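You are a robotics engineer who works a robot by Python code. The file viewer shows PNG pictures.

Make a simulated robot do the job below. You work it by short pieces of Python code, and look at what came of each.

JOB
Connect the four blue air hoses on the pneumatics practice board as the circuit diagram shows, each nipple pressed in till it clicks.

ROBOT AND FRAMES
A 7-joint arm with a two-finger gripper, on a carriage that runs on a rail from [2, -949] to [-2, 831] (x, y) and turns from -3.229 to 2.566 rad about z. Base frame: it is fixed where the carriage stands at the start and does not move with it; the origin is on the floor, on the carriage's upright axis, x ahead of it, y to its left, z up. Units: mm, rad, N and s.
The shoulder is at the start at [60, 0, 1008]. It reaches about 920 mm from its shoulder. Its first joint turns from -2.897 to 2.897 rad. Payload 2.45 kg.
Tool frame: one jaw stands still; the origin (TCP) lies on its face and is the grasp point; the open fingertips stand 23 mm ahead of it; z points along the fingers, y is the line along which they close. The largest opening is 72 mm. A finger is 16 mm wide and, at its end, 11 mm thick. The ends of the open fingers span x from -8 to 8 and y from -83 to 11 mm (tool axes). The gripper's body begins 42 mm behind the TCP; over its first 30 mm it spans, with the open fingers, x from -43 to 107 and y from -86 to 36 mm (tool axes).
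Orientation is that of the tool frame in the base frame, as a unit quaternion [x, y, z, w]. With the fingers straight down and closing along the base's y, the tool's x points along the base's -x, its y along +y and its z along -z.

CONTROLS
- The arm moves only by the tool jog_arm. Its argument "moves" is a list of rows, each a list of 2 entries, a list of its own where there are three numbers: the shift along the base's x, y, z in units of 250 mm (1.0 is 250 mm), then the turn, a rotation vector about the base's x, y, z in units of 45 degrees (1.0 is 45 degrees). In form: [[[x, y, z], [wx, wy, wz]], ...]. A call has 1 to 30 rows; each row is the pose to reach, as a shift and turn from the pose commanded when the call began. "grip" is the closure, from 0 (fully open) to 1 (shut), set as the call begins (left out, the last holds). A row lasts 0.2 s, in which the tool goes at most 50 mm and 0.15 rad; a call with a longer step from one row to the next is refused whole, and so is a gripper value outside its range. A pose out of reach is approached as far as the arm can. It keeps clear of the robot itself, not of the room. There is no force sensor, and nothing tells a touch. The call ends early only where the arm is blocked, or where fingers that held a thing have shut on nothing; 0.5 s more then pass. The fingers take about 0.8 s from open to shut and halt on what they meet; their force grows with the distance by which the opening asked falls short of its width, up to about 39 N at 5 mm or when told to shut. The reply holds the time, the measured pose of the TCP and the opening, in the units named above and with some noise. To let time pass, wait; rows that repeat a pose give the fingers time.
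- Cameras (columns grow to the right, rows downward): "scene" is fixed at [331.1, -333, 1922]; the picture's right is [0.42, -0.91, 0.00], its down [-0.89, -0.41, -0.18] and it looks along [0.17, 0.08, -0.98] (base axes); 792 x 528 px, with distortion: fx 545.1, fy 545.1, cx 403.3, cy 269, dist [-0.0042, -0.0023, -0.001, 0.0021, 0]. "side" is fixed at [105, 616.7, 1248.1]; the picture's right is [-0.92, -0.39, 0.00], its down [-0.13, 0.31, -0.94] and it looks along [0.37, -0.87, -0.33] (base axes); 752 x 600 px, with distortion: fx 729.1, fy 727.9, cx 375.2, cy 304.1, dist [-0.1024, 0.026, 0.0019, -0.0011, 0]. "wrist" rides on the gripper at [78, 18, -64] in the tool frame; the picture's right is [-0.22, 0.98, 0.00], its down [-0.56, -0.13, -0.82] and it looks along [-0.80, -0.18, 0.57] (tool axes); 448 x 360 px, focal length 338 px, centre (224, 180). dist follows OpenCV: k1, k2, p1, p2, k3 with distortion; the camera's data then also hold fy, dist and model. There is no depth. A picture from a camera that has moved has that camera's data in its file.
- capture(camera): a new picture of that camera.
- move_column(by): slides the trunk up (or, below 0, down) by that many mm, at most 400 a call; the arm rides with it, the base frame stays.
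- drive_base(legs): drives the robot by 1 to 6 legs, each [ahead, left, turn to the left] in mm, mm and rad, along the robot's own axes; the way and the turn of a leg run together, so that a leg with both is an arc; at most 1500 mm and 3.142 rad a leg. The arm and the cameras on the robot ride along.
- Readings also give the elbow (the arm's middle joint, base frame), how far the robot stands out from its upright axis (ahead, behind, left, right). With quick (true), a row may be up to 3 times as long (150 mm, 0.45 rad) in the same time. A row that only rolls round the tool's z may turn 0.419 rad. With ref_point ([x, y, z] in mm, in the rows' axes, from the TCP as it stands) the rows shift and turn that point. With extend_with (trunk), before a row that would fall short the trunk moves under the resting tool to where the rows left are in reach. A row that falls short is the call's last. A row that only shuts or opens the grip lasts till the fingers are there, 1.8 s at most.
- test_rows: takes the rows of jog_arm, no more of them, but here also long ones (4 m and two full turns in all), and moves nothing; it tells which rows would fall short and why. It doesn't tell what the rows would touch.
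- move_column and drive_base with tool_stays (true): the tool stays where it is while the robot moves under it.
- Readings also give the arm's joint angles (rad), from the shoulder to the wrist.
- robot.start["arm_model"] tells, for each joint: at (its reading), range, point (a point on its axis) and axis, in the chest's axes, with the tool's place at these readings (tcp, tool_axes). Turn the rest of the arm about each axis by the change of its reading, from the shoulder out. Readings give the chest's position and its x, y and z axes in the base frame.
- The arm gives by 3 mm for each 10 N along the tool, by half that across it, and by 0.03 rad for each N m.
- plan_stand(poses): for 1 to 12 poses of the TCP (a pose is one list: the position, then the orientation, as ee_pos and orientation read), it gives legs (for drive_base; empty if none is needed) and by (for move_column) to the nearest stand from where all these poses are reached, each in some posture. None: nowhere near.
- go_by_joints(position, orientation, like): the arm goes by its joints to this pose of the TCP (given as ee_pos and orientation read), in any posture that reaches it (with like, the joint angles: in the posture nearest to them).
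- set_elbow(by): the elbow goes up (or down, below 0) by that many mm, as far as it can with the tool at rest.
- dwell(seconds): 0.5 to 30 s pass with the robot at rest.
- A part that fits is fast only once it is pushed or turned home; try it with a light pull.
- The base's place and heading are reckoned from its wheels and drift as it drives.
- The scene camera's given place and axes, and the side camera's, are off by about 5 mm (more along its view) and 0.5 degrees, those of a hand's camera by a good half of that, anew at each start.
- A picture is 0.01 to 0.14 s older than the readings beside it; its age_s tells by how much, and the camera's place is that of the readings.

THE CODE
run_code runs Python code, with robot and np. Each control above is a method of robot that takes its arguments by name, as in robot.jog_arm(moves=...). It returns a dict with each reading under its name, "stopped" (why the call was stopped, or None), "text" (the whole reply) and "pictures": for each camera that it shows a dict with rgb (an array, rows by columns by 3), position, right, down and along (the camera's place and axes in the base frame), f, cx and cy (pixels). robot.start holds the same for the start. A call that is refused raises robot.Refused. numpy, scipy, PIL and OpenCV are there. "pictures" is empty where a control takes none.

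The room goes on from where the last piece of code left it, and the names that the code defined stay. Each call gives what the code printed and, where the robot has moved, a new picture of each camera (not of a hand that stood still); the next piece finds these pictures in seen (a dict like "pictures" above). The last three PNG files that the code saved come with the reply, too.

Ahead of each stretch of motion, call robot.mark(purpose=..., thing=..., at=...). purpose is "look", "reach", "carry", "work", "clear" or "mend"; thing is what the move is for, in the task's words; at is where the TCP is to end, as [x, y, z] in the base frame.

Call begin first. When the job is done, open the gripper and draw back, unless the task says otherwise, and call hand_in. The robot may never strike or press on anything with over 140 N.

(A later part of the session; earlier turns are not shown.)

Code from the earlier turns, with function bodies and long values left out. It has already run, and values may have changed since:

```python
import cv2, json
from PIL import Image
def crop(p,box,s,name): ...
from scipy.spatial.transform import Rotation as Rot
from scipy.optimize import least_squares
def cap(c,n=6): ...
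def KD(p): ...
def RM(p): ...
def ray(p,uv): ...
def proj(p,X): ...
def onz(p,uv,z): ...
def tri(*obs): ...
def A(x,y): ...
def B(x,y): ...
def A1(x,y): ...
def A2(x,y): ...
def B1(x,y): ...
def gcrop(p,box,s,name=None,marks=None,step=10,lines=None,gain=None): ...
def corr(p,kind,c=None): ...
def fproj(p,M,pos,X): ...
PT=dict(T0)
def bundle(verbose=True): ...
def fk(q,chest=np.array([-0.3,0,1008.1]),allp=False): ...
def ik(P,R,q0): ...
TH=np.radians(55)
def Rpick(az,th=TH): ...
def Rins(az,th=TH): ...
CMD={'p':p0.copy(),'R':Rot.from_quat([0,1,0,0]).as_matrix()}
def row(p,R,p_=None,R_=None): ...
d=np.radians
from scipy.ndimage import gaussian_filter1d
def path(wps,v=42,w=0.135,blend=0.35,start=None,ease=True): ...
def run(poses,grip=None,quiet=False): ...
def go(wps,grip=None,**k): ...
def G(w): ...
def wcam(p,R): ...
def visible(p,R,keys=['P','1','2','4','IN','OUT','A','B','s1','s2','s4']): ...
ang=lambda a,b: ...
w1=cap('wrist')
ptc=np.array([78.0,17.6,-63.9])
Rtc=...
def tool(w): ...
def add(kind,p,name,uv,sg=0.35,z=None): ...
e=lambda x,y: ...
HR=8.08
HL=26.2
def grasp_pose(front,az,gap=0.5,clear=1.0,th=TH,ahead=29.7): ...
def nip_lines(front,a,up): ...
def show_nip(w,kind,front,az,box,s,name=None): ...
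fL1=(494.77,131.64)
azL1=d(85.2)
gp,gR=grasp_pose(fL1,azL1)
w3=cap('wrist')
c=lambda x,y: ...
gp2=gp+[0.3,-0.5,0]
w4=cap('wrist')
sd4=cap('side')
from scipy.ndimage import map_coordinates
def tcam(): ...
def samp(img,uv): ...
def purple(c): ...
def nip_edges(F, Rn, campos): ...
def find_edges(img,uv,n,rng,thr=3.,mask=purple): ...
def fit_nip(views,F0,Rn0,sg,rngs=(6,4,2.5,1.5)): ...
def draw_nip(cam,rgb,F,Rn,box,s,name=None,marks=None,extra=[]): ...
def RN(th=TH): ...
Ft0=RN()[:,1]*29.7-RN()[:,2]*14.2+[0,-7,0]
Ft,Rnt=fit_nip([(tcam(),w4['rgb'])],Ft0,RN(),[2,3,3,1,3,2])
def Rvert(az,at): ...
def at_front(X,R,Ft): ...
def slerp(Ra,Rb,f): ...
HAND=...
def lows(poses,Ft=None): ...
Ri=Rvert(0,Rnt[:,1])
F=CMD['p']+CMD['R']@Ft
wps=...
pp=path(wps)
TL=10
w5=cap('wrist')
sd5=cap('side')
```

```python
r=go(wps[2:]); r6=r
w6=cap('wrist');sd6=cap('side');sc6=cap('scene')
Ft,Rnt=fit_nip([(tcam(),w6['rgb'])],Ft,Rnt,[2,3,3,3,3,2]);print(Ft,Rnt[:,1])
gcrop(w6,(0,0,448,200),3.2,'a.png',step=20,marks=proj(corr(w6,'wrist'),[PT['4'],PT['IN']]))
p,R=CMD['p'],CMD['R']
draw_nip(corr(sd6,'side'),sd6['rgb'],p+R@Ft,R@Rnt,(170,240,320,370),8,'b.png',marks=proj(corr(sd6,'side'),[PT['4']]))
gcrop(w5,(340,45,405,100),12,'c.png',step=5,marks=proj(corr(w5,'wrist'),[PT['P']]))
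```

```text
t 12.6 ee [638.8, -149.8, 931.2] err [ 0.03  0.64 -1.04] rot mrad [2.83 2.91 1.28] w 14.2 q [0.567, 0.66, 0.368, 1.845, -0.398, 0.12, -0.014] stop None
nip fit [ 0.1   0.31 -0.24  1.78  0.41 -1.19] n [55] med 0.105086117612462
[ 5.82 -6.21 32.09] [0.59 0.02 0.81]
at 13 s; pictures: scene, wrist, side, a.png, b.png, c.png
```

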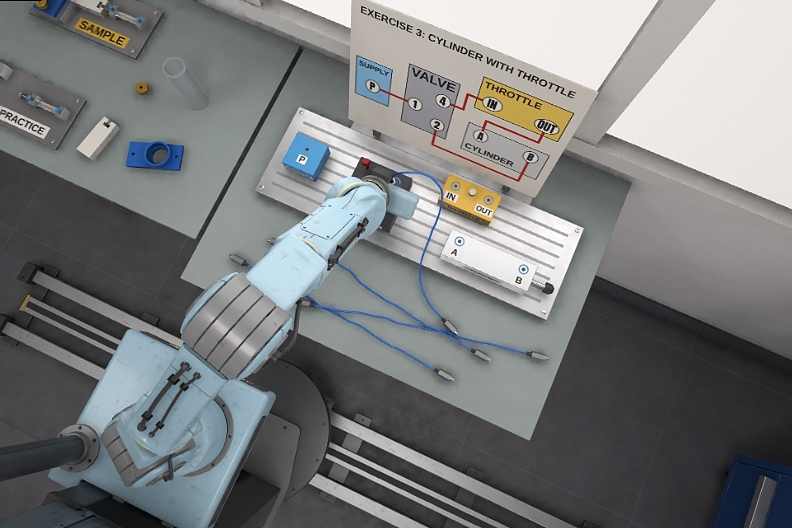

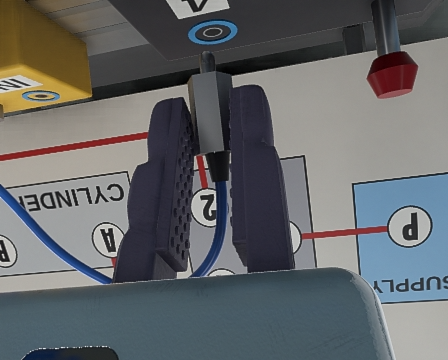

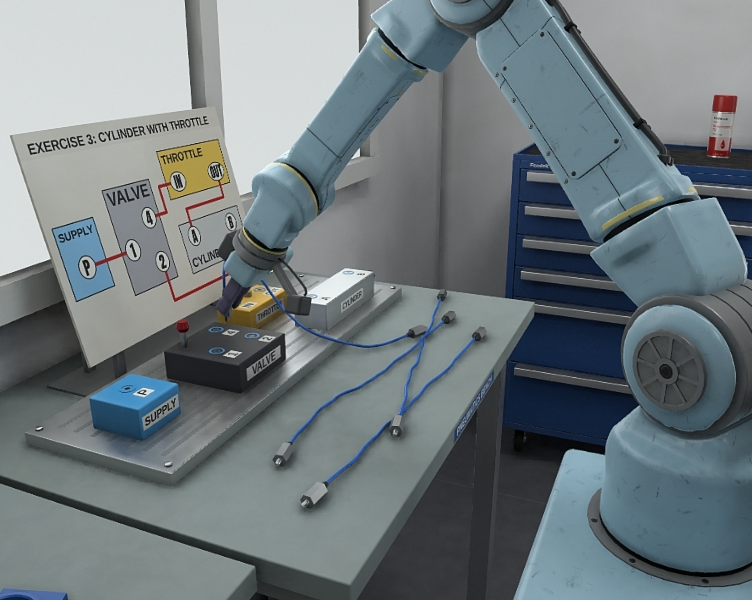

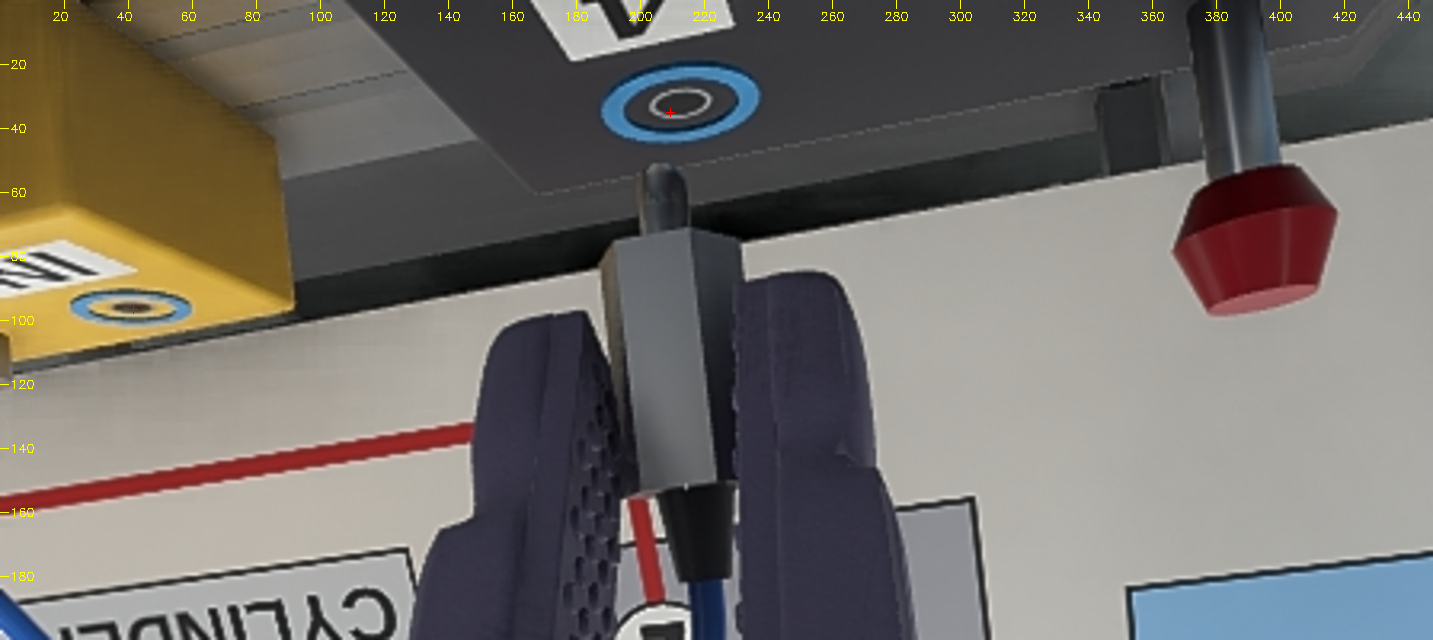

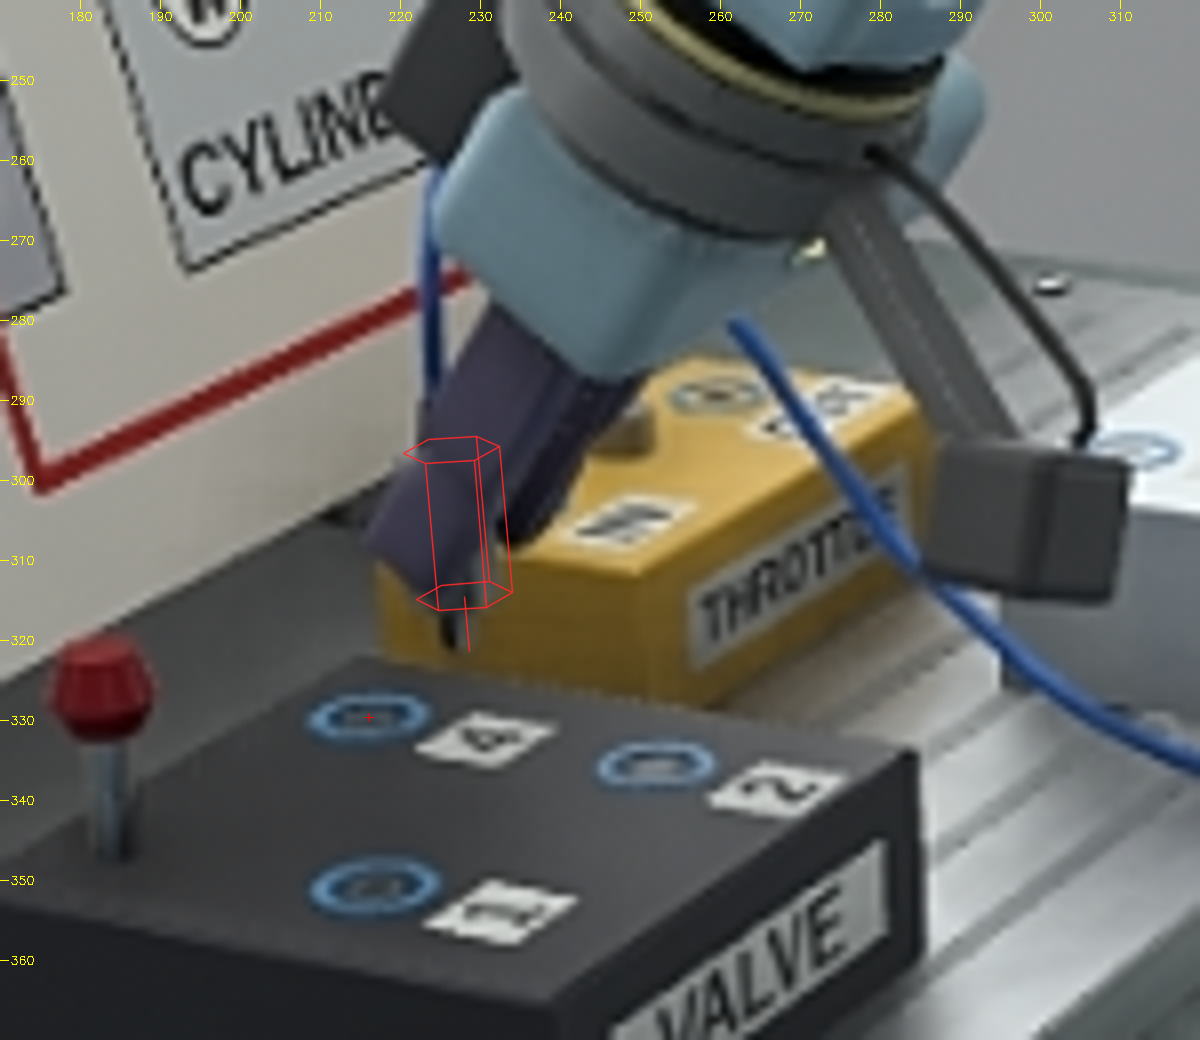

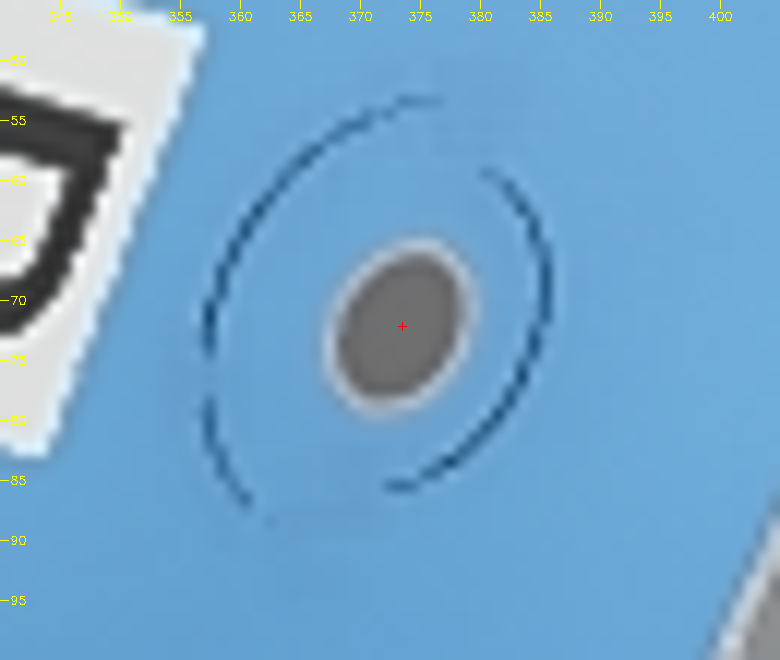

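```python
def fit_ring(cam,rgb,X0,rad=(9.5,6.9),free_r=False,sg=(5,5,5),rngs=(4,2.5,1.5),verbose=True,dz=0.6):
    img=rgb.astype(float); bl=(img[...,2]-img[...,0]); 
    t=np.linspace(0,2*np.pi,72,endpoint=False); C=np.c_[np.cos(t),np.sin(t),0*t]; x=np.r_[np.zeros(3),rad]; X0=np.array(X0,float)+[0,0,dz]
    for rg in rngs:
        data=[]
        for j in range(2):
            P=X0+x[:3]+C*x[3+j]; uv=proj(cam,P); T=proj(cam,P+.05*np.c_[-C[:,1],C[:,0],0*t])-uv; T/=np.linalg.norm(T,axis=1)[:,None]; n=T[:,::-1]*[1,-1]
            n*=np.sign(((proj(cam,P+.05*C)-uv)*n).sum(1))[:,None]*(1 if j else -1)  # n points into the blue
            s=np.arange(-rg-1,rg+1.01,.25); U=uv[:,None]+s[None,:,None]*n[:,None]
            c=map_coordinates(bl,[U[...,1]-.5,U[...,0]-.5],order=1,mode='nearest'); g=gaussian_filter1d(c,2.,axis=1,order=1)*4
            gg=g.copy();gg[:,:4]=0;gg[:,-4:]=0;i=np.clip(gg.argmax(1),1,len(s)-2);k=np.arange(len(t));a,b,c_=g[k,i-1],g[k,i],g[k,i+1]
            off=s[i]+.25*np.clip(.5*(a-c_)/(a-2*b+c_-1e-9),-1,1); ok=(b>.45*np.percentile(b,80))&(uv[:,1]>2)&(uv[:,0]>2)
            data.append((C[ok],(uv+off[:,None]*n)[ok],n[ok]))
        def res(x): return np.concatenate([((proj(cam,X0+x[:3]+c*x[3+j])-e)*n).sum(1)/.3 for j,(c,e,n) in enumerate(data)]+[x[:3]/sg,(x[3:]-rad)/(5 if free_r else .002)])
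        so=least_squares(res,x,loss='soft_l1',f_scale=1);x=so.x
    if verbose: print('ring',x,[len(q[0]) for q in data],'med',round(np.median(np.abs(so.fun[:-5]))*.3,2))
    return X0+x[:3]-[0,0,dz]
c1_=corr(w1,'wrist'); Xs={k:fit_ring(c1_,w1['rgb'],PT[k],free_r=True,sg=(5,5,.001),rngs=(2,1.5,1)) for k in '124'}
print(Xs,np.linalg.norm(Xs['2']-Xs['4']),np.linalg.norm(Xs['1']-Xs['4']),np.linalg.norm(PT['2']-PT['4']),np.linalg.norm(PT['1']-PT['4']))
c6=corr(w6,'wrist')
X=fit_ring(c6,w6['rgb'],PT['4']+[-2,1.3,0],free_r=True,sg=(5,5,.001));print(X)
print(tool(w6)[0]-CMD['p'], fk(r6['joint angles'],np.array(r6['chest position']))[0]-CMD['p'])
gcrop(sd6,(205,300,245,340),24,'a.png',step=2,gain=.7)
gcrop(w6,(175,10,250,90),13,'b.png',step=5,gain=.7)
```

```text
ring [-0.78  0.21 -0.   10.27  7.02] [72, 72] med 0.1
ring [-0.55  0.57 -0.   10.37  6.89] [72, 72] med 0.13
ring [-0.82  0.66 -0.   10.44  6.76] [72, 72] med 0.18
{'1': array([628.97, -94.49, 876.8 ]), '2': array([ 615.2 , -156.45,  876.81]), '4': array([ 673.02, -156.25,  876.8 ])} 57.817374466164786 75.86296677656566 58.09195867852807 76.25495650046456
ring [-0.14  0.57 -0.   10.27  7.17] [72, 72] med 0.14
[ 671.7  -155.05  876.8 ]
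[ 0.48  1.65 -0.47] [ 0.31  0.2  -2.52]
at 13 s; pictures: a.png, b.png
```

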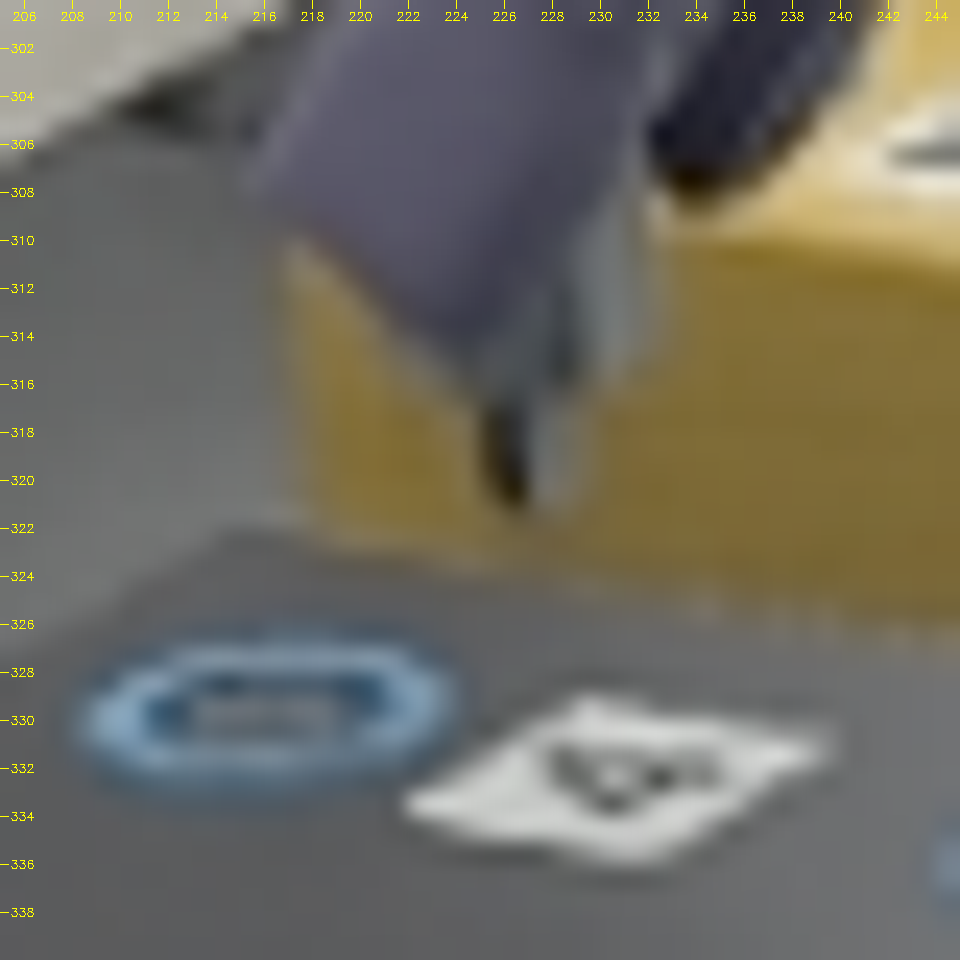

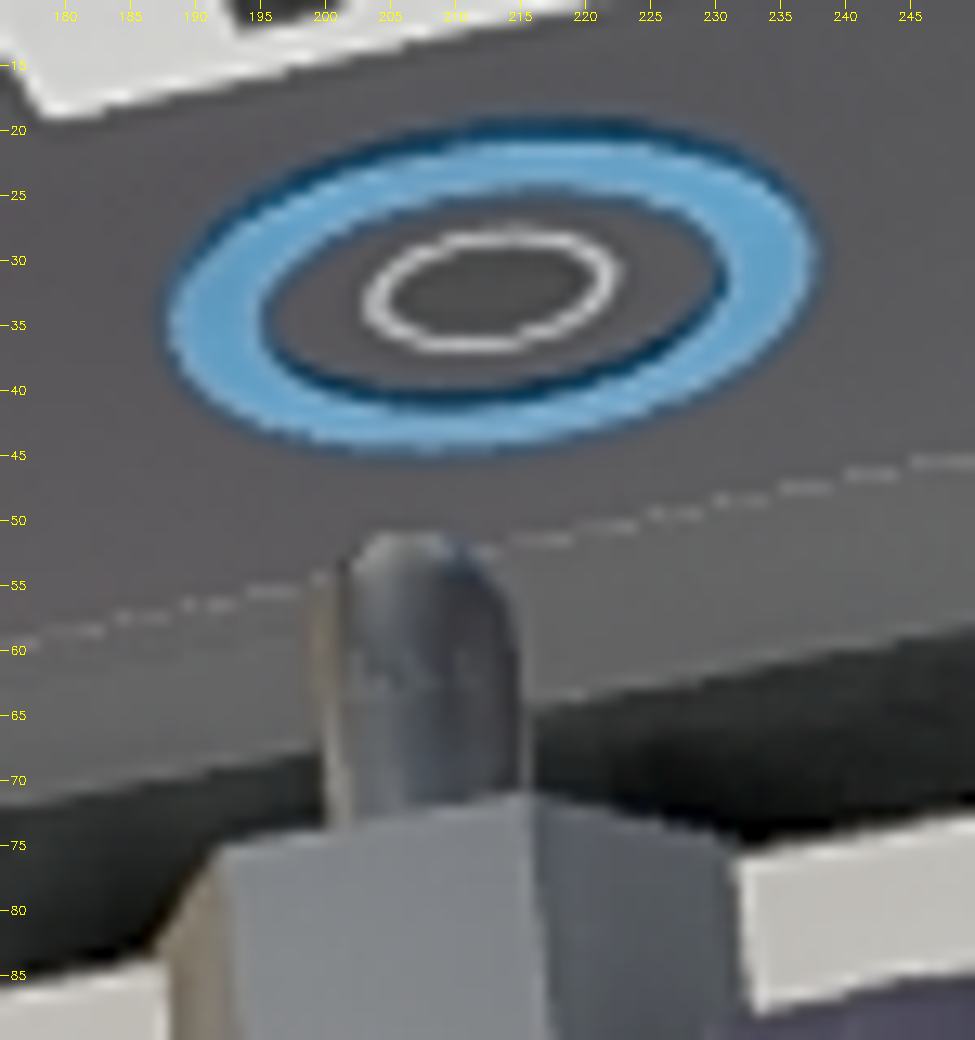

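```python
def ony(p,uv,y):
    o,dd=ray(p,uv); return o+dd*(y-o[1])/dd[1]
cs=corr(sd6,'side')
a=ony(cs,(216.1,329.8),PT['4'][1]); b=ony(cs,(227.4,321.3),PT['4'][1]-0.3); print(a,b,a-b)
RAD=(10.2,7.12)
def rel(w,key,X0=None,sg=(5,5,1.0),**k):
    X=fit_ring(corr(w,'wrist'),w['rgb'],PT[key] if X0 is None else X0,rad=RAD,sg=sg,**k); p,R=tool(w)
    tip=p+R@(Ft+TL*Rnt[:,1]); print('port',X,'tip',tip,'port-tip',X-tip,'axis',np.degrees((R@Rnt[:,1])[:2])); return X-tip
rel(w6,'4',PT['4']+[-2,1.5,0]);rel(w6,'4',PT['4']+[-2,1.5,0],sg=(5,5,.001))
```

```text
[ 673.93 -156.92  876.53] [ 654.14 -157.22  892.04] [ 19.79   0.3  -15.51]
ring [-1.08  0.52  0.44 10.2   7.12] [72, 72] med 0.15
port [ 670.76 -154.9   877.25] tip [ 652.06 -154.91  891.97] port-tip [ 18.7    0.02 -14.72] axis [-2.1   1.15]
ring [-0.16  0.37  0.   10.2   7.12] [72, 72] med 0.18
port [ 671.68 -155.05  876.8 ] tip [ 652.06 -154.91  891.97] port-tip [ 19.62  -0.14 -15.17] axis [-2.1   1.15]
at 13 s; pictures: none, as the robot has not moved
```

```python
def tipT(): return Ft+TL*Rnt[:,1]
def shifted(dv,tilt=(0,0)):
    # move the tip by dv and remove a lean (deg along x,y) of the nipple's axis
    R=Rot.from_rotvec(d([-tilt[1],tilt[0],0])).as_matrix()@CMD['R']; t=CMD['p']+CMD['R']@tipT()+np.array(dv,float)
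    return (t-R@tipT(),R)
tg=shifted([19.4,0,-12],(-0.9,0.8)); print(np.degrees(tg[1]@Rnt[:,1]))
r=go([tg],v=12)
def look(key,box=None,fit=True,**k):
    global Ft,Rnt,W,SD,SC
    W=cap('wrist');SD=cap('side');SC=cap('scene')
    if fit: Ft,Rnt=fit_nip([(tcam(),W['rgb'])],Ft,Rnt,[2,3,1,1.5,3,2]);print('Ft',Ft,Rnt[:,1])
    dv=rel(W,key,**k)
    p,R=tool(W); cw=corr(W,'wrist'); X=p+R@tipT()+dv; t=np.linspace(0,2*np.pi,40)
    draw_nip(cw,W['rgb'],p+R@Ft,R@Rnt,(150,0,270,110),9,'a.png',extra=[X+np.c_[np.cos(t)*rr,np.sin(t)*rr,0*t+.6] for rr in RAD],marks=proj(cw,[X]))
    u=proj(corr(SD,'side'),PT[key])[0].astype(int); gcrop(SD,(u[0]-20,u[1]-30,u[0]+20,u[1]+10),24,'b.png',step=2,gain=.7)
    return dv
dv=look('4',X0=PT['4']+[-2,1,0])
```

```text
[ -0.93   0.31 -57.29]
t 13.6 ee [659.2, -149.5, 918.7] err [ 1.65  0.39 -1.24] rot mrad [ 0.93  1.54 -1.49] w 14.2 q [0.51, 0.702, 0.314, 1.794, -0.394, 0.093, 0.003] stop None
nip fit [-0.04 -0.03  0.01 -0.29  0.03  0.29] n [59] med 0.1215383984719901
Ft [ 5.8  -6.25 32.06] [0.59 0.02 0.81]
ring [-1.26  0.13  1.13 10.2   7.12] [67, 70] med 0.28
port [ 670.59 -155.79  877.93] tip [ 672.03 -157.08  880.68] port-tip [-1.44  1.3  -2.75] axis [-0.69 -0.06]
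at 14 s; pictures: scene, wrist, side, a.png, b.png
```

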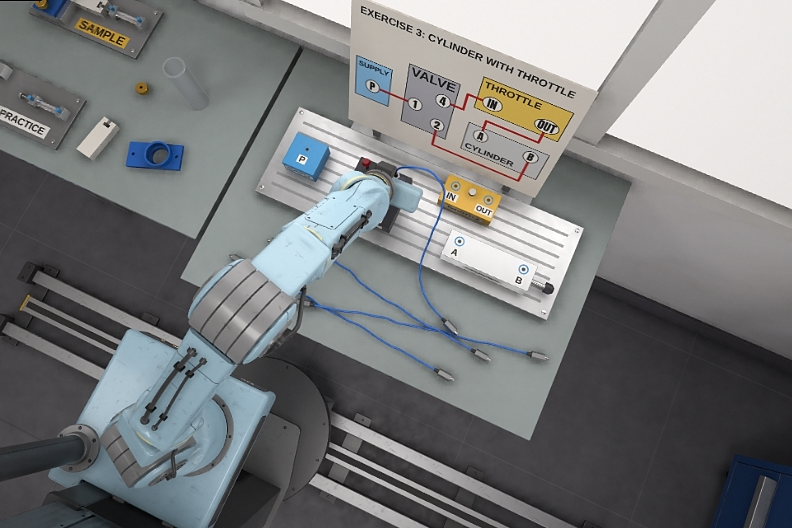

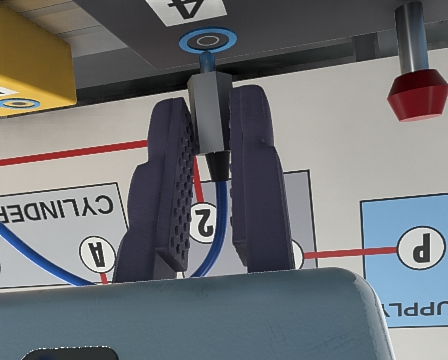

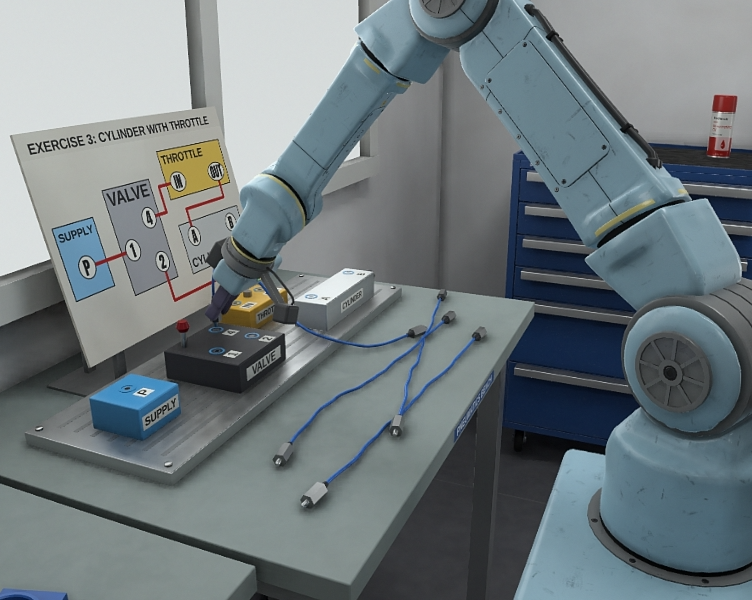

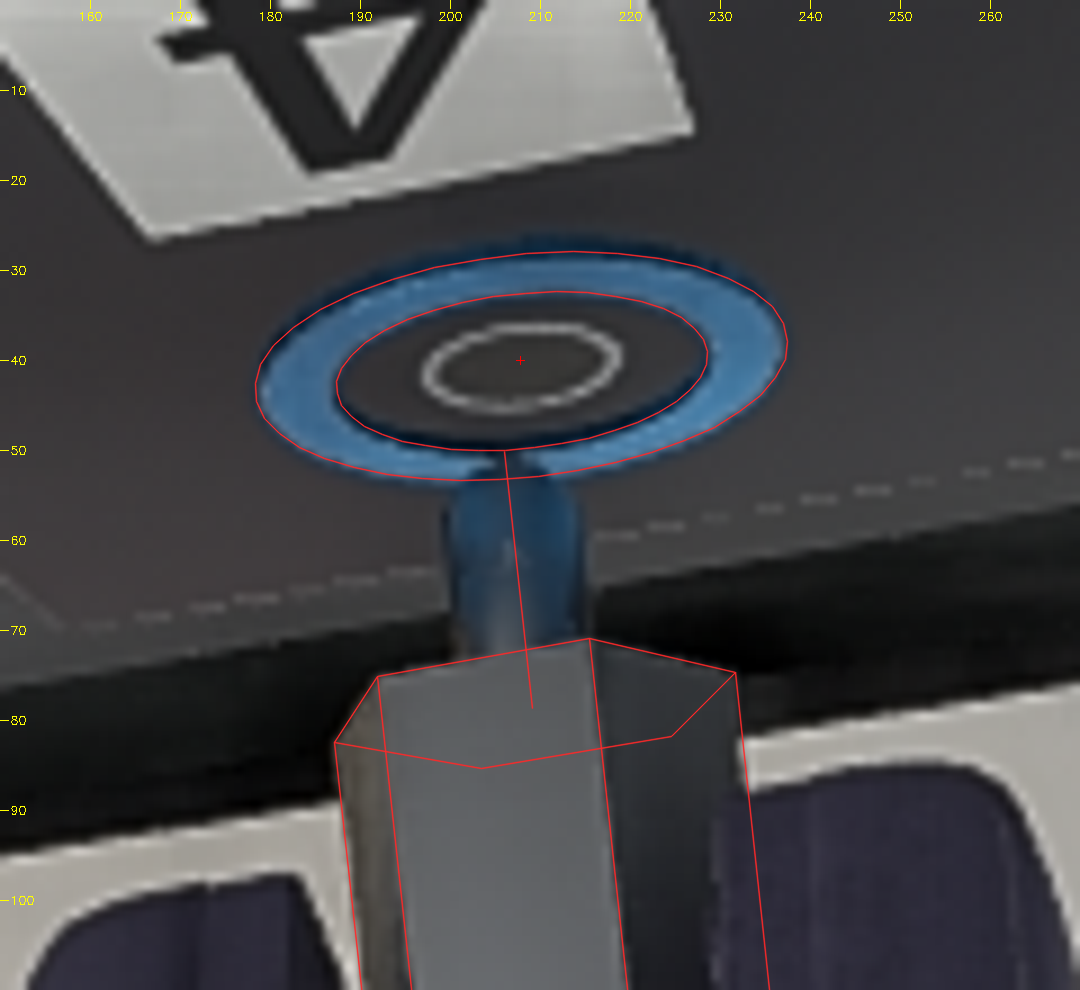

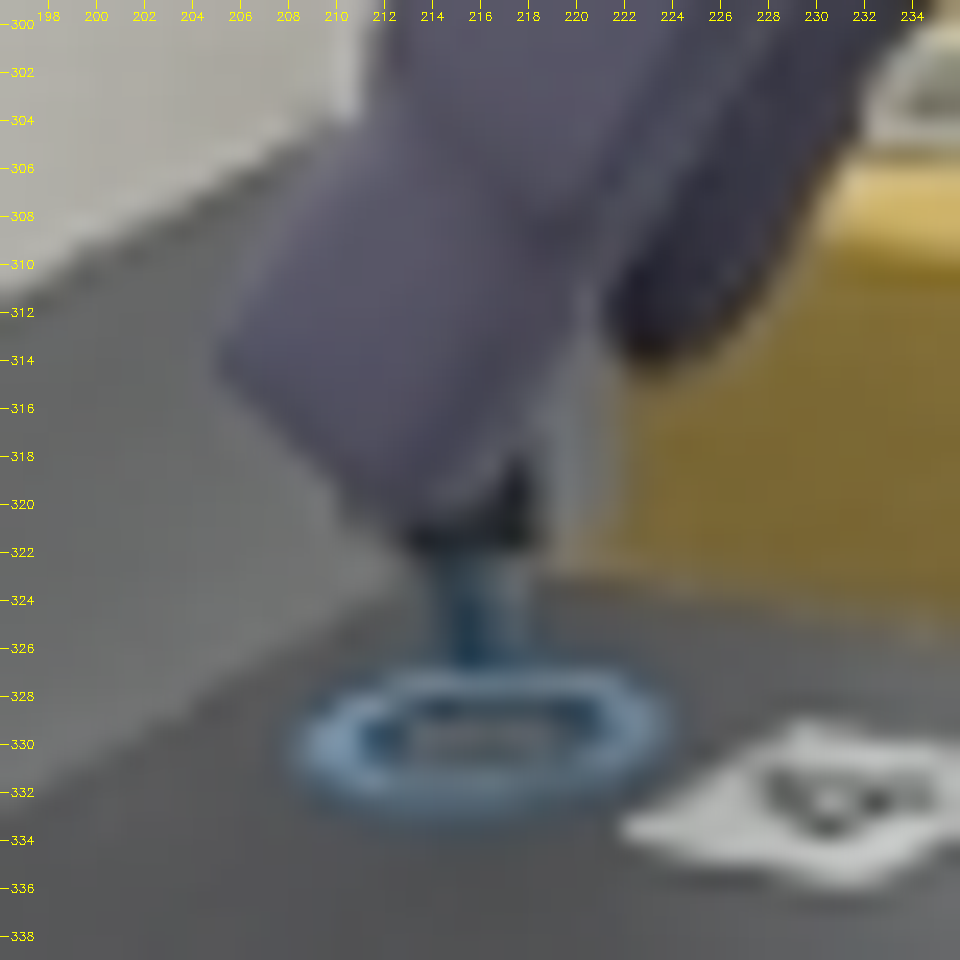

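```python
a=shifted([-.5,1.05,-1.5]); b=shifted([-.5,1.05,-12.5]); c=shifted([0,1.05,-14.5])
robot.mark(purpose='work',thing='press the nipple into valve port 4',at=c[0].tolist())
r=go([a+(2,),b+(4,),c+(2,)],blend=.1,ease=False)
dv=look('4',X0=[670.6,-155.8,877.6])
```

```text
t 14.9 ee [659.1, -148.3, 909.7] err [1.55 0.54 4.26] rot mrad [-6.6  -8.55  2.51] w 14.2 q [0.487, 0.714, 0.284, 1.806, -0.384, 0.047, 0.019] stop None
nip fit [ 0.02 -0.09  0.1  -0.6  -0.24  0.24] n [54] med 0.13954474579563023
Ft [ 5.83 -6.24 31.93] [0.58 0.02 0.82]
ring [-1.22  0.82  0.32 10.2   7.12] [59, 54] med 0.38
port [ 669.38 -154.98  877.92] tip [ 670.99 -155.23  871.87] port-tip [-1.61  0.25  6.05] axis [ 0.33 -0.7 ]
at 15 s; pictures: scene, wrist, side, a.png, b.png
```

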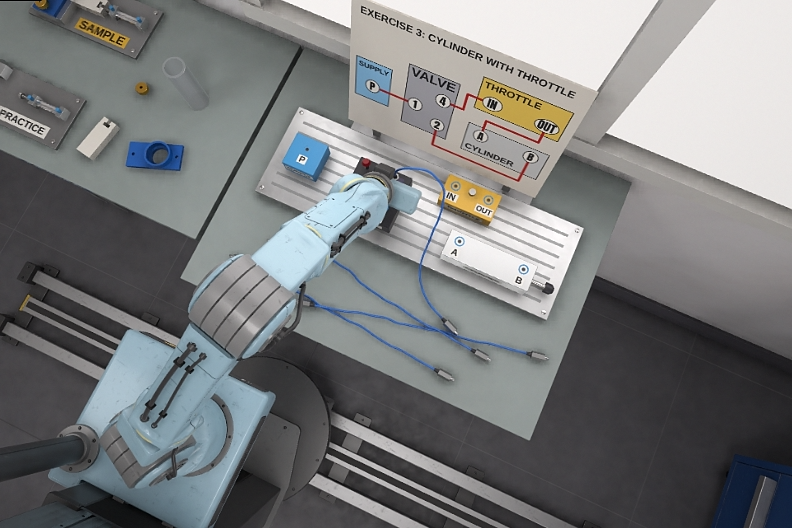

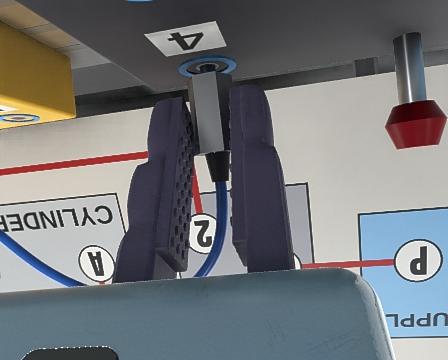

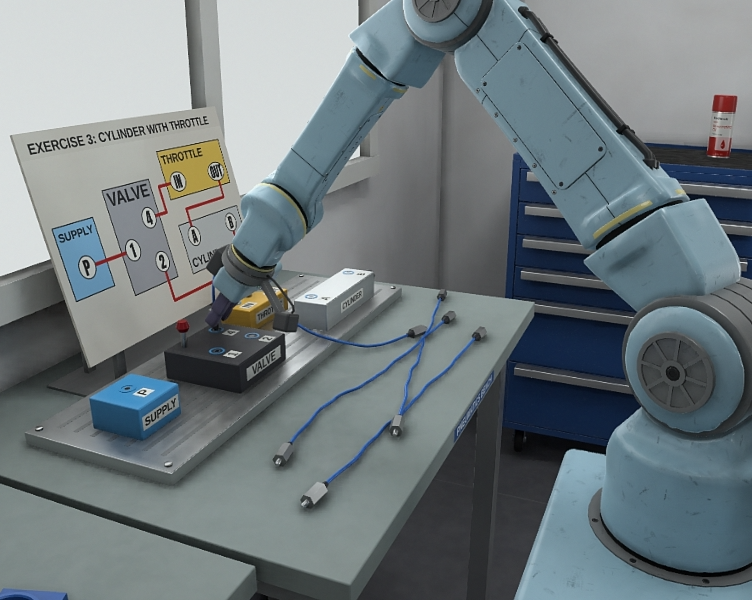

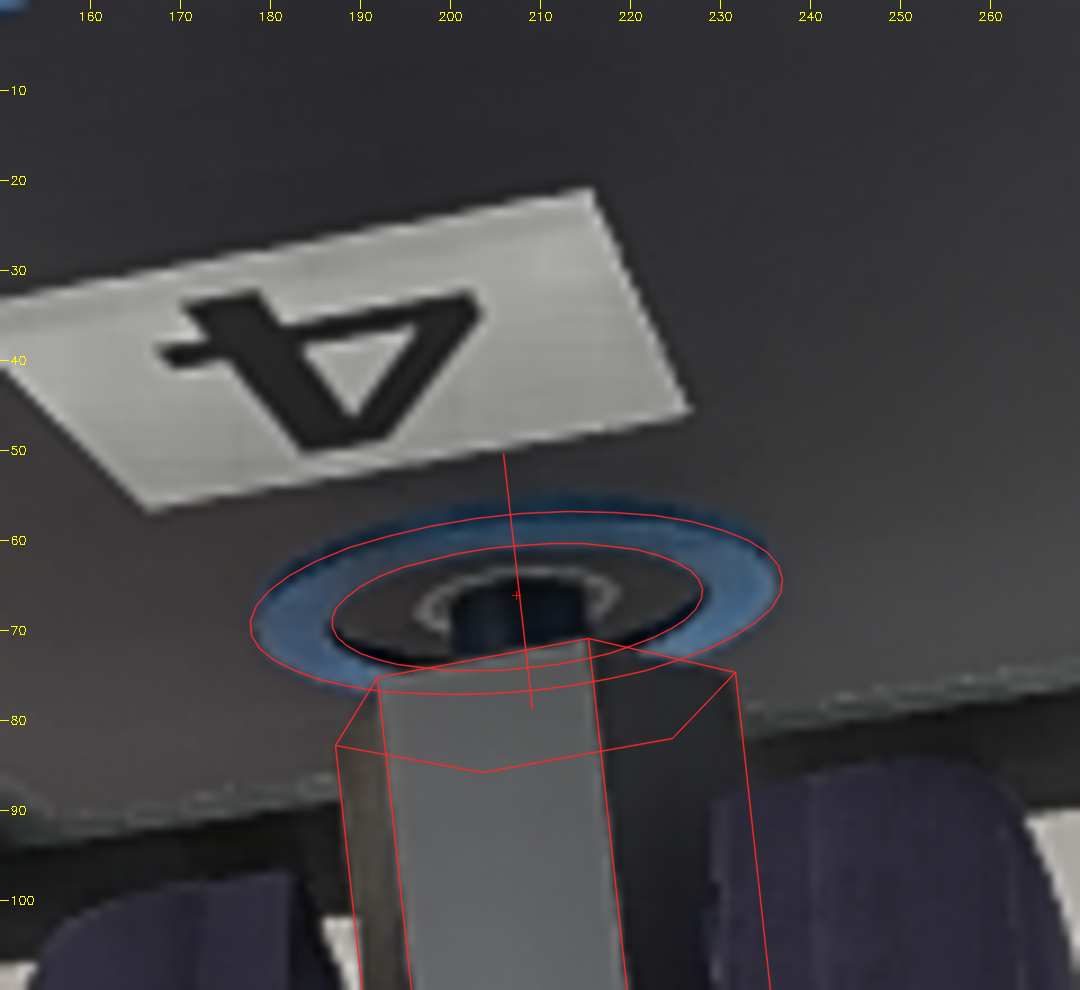

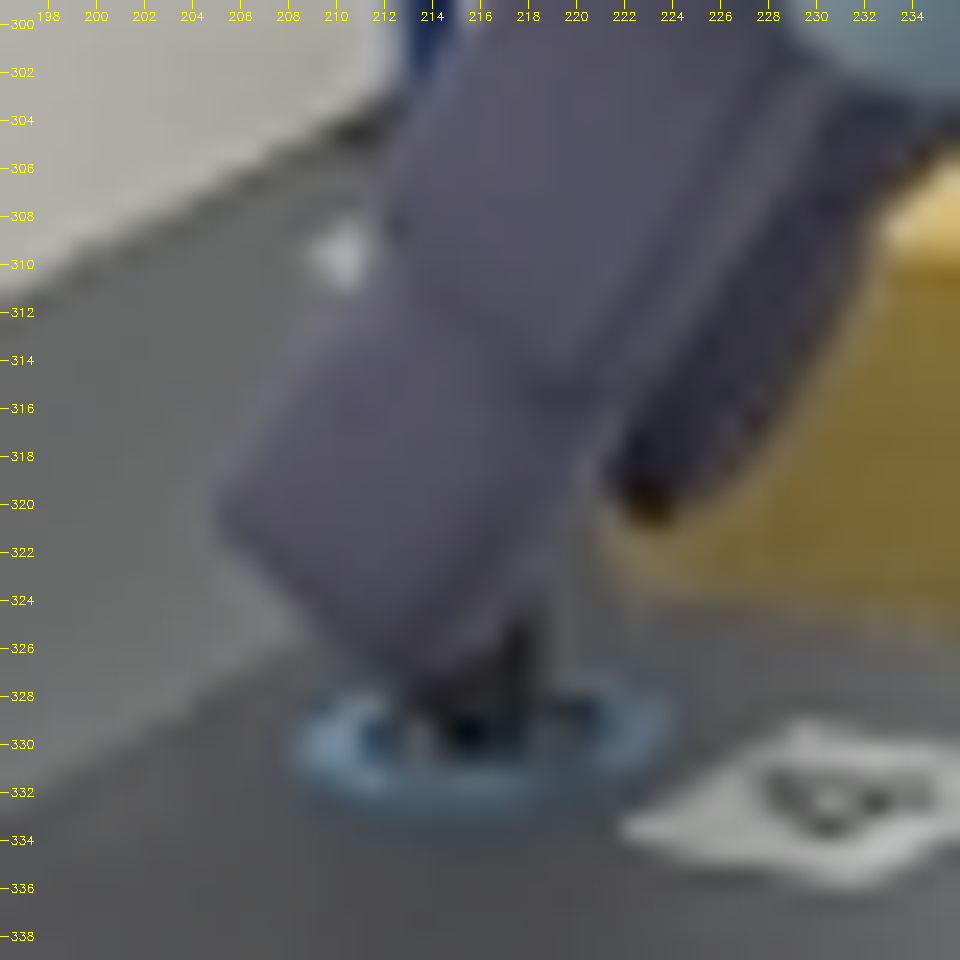

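```python
r=go([shifted([.6,0,-4])+(2,)],ease=False)
dv=look('4',X0=[669.4,-155,877.6],rngs=(8,4,2.5,1.5))
```

```text
t 15.6 ee [659.3, -148.7, 906.1] err [1.15 0.14 4.66] rot mrad [-4.69 -8.55  3.11] w 14.2 q [0.485, 0.721, 0.281, 1.808, -0.382, 0.038, 0.021] stop None
nip fit [ 0.27  0.12  1.03  1.42 -0.39 -0.14] n [45] med 0.21936146243350377
Ft [ 6.74 -6.01 31.43] [0.6  0.02 0.8 ]
ring [ 1.22 -0.64 -0.29 10.2   7.12] [52, 36] med 0.67
port [ 670.62 -155.64  877.31] tip [ 671.37 -155.87  866.89] port-tip [-0.75  0.23 10.41] axis [-0.94 -0.47]
at 16 s; pictures: scene, wrist, side, a.png, b.png
```

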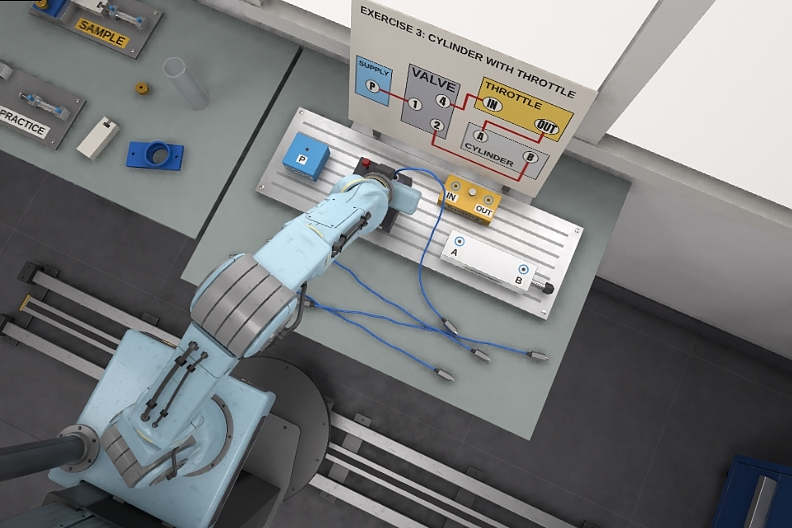

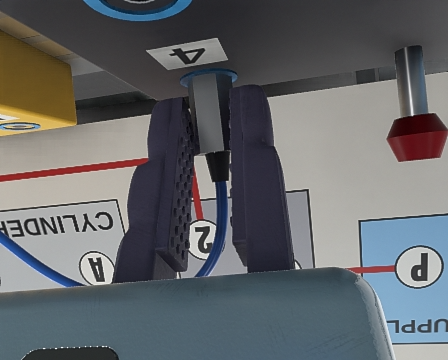

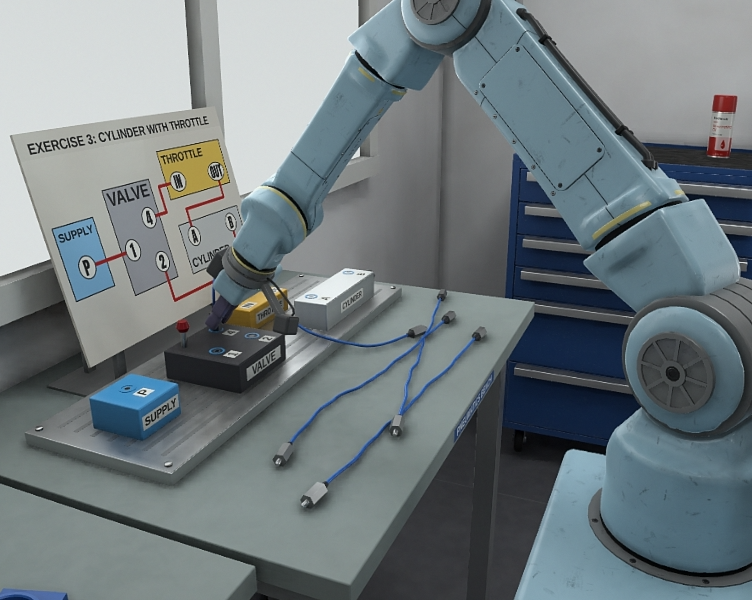

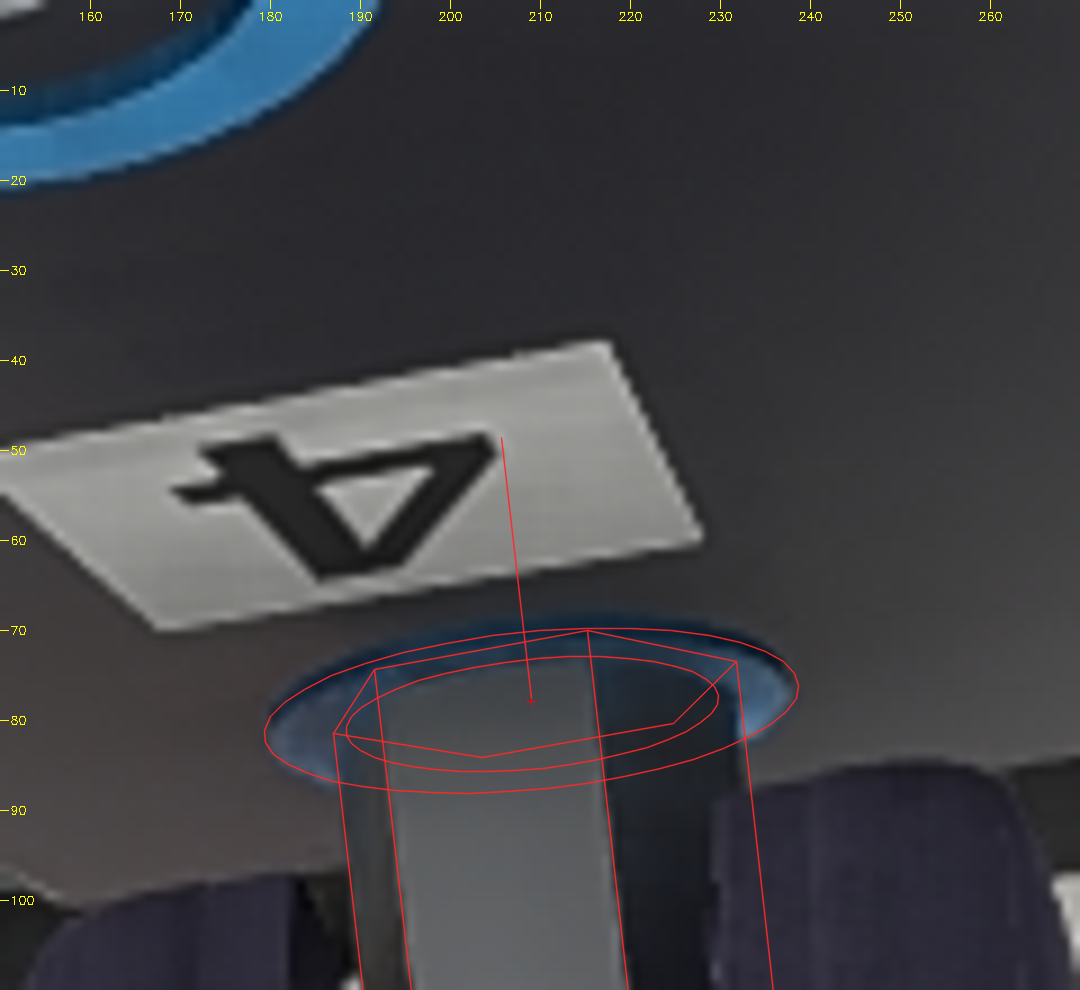

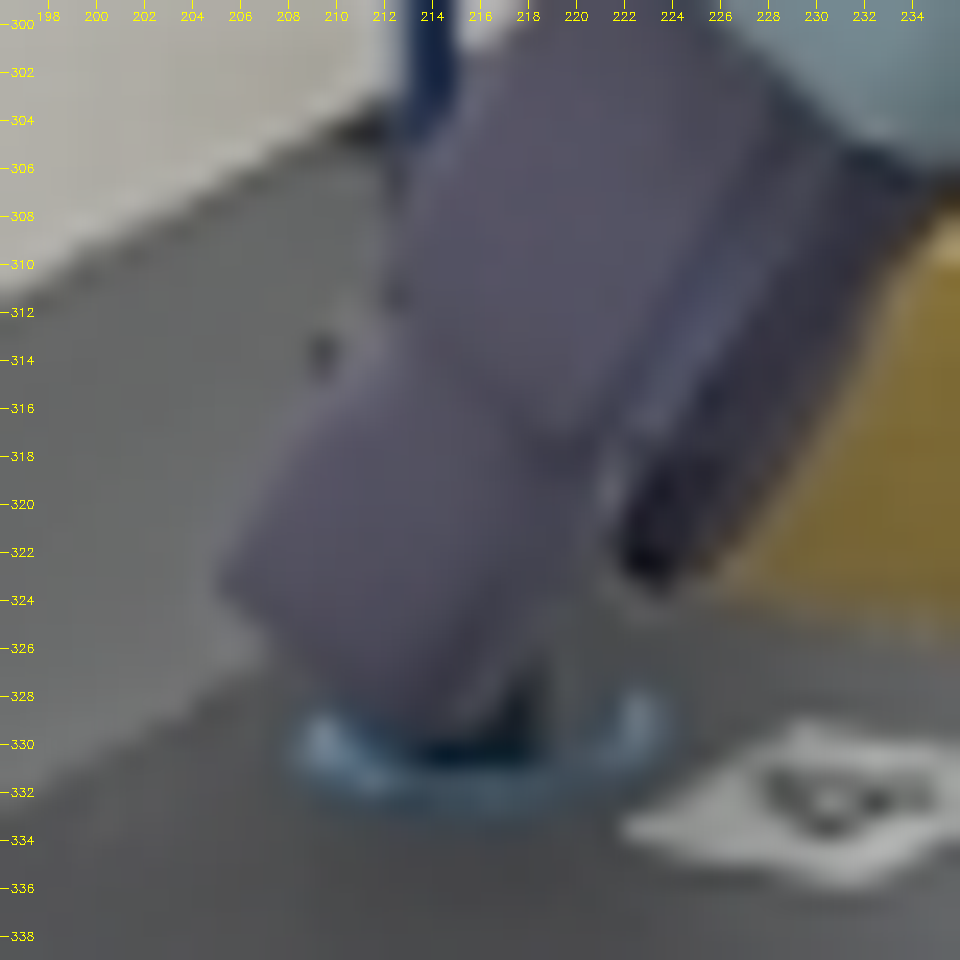

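```python
Ft=np.array([5.83,-6.24,31.93]); Wseat=W
def slip(Wa,Wb,box=(150,20,270,72)):
    g=lambda w:cv2.cvtColor(w['rgb'],cv2.COLOR_RGB2GRAY).astype(np.float32)
    out=[]
    for bx in [box,(196,135,228,190)]:
        m=np.zeros((360,448),np.uint8); m[bx[1]:bx[3],bx[0]:bx[2]]=1
        M=np.array([[1,0,bx[0]],[0,1,bx[1]]],np.float32)
        try:
            cc,M=cv2.findTransformECC(g(Wa)[bx[1]:bx[3],bx[0]:bx[2]],g(Wb),M,cv2.MOTION_TRANSLATION,(3,200,1e-6),None,5); out.append(((M[:,2]-bx[:2])/3.0,round(cc,2)))
        except Exception as e: out.append(None)
    print('shift of block, of nipple in the hand picture (mm):',out)
robot.mark(purpose='work',thing='light pull on the nipple in valve port 4',at=shifted([-1,0,8.2])[0].tolist())
r=go([shifted([-1.2,0,8.2])+(4.2,)],ease=False)
W=cap('wrist'); slip(Wseat,W)
Image.fromarray(np.hstack([gcrop(x,(160,20,260,110),7,gain=.7) for x in (Wseat,W)])).save('a.png')
SC=cap('scene');SD=cap('side')
gcrop(SC,(400,285,500,370),12,'b.png',step=5); gcrop(SD,(380,305,460,365),14,'c.png',step=5)
```

```text
t 16.2 ee [659.5, -148.8, 906.2] err [ 2.55  0.04 -3.44] rot mrad [-2.19 -0.33  1.73] w 14.2 q [0.49, 0.719, 0.288, 1.806, -0.384, 0.052, 0.017] stop None
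shift of block, of nipple in the hand picture (mm): [(array([-0.06, -0.19]), 1.0), (array([-0.01, -0.04]), 1.0)]
at 16 s; pictures: scene, wrist, side, a.png, b.png, c.png
```

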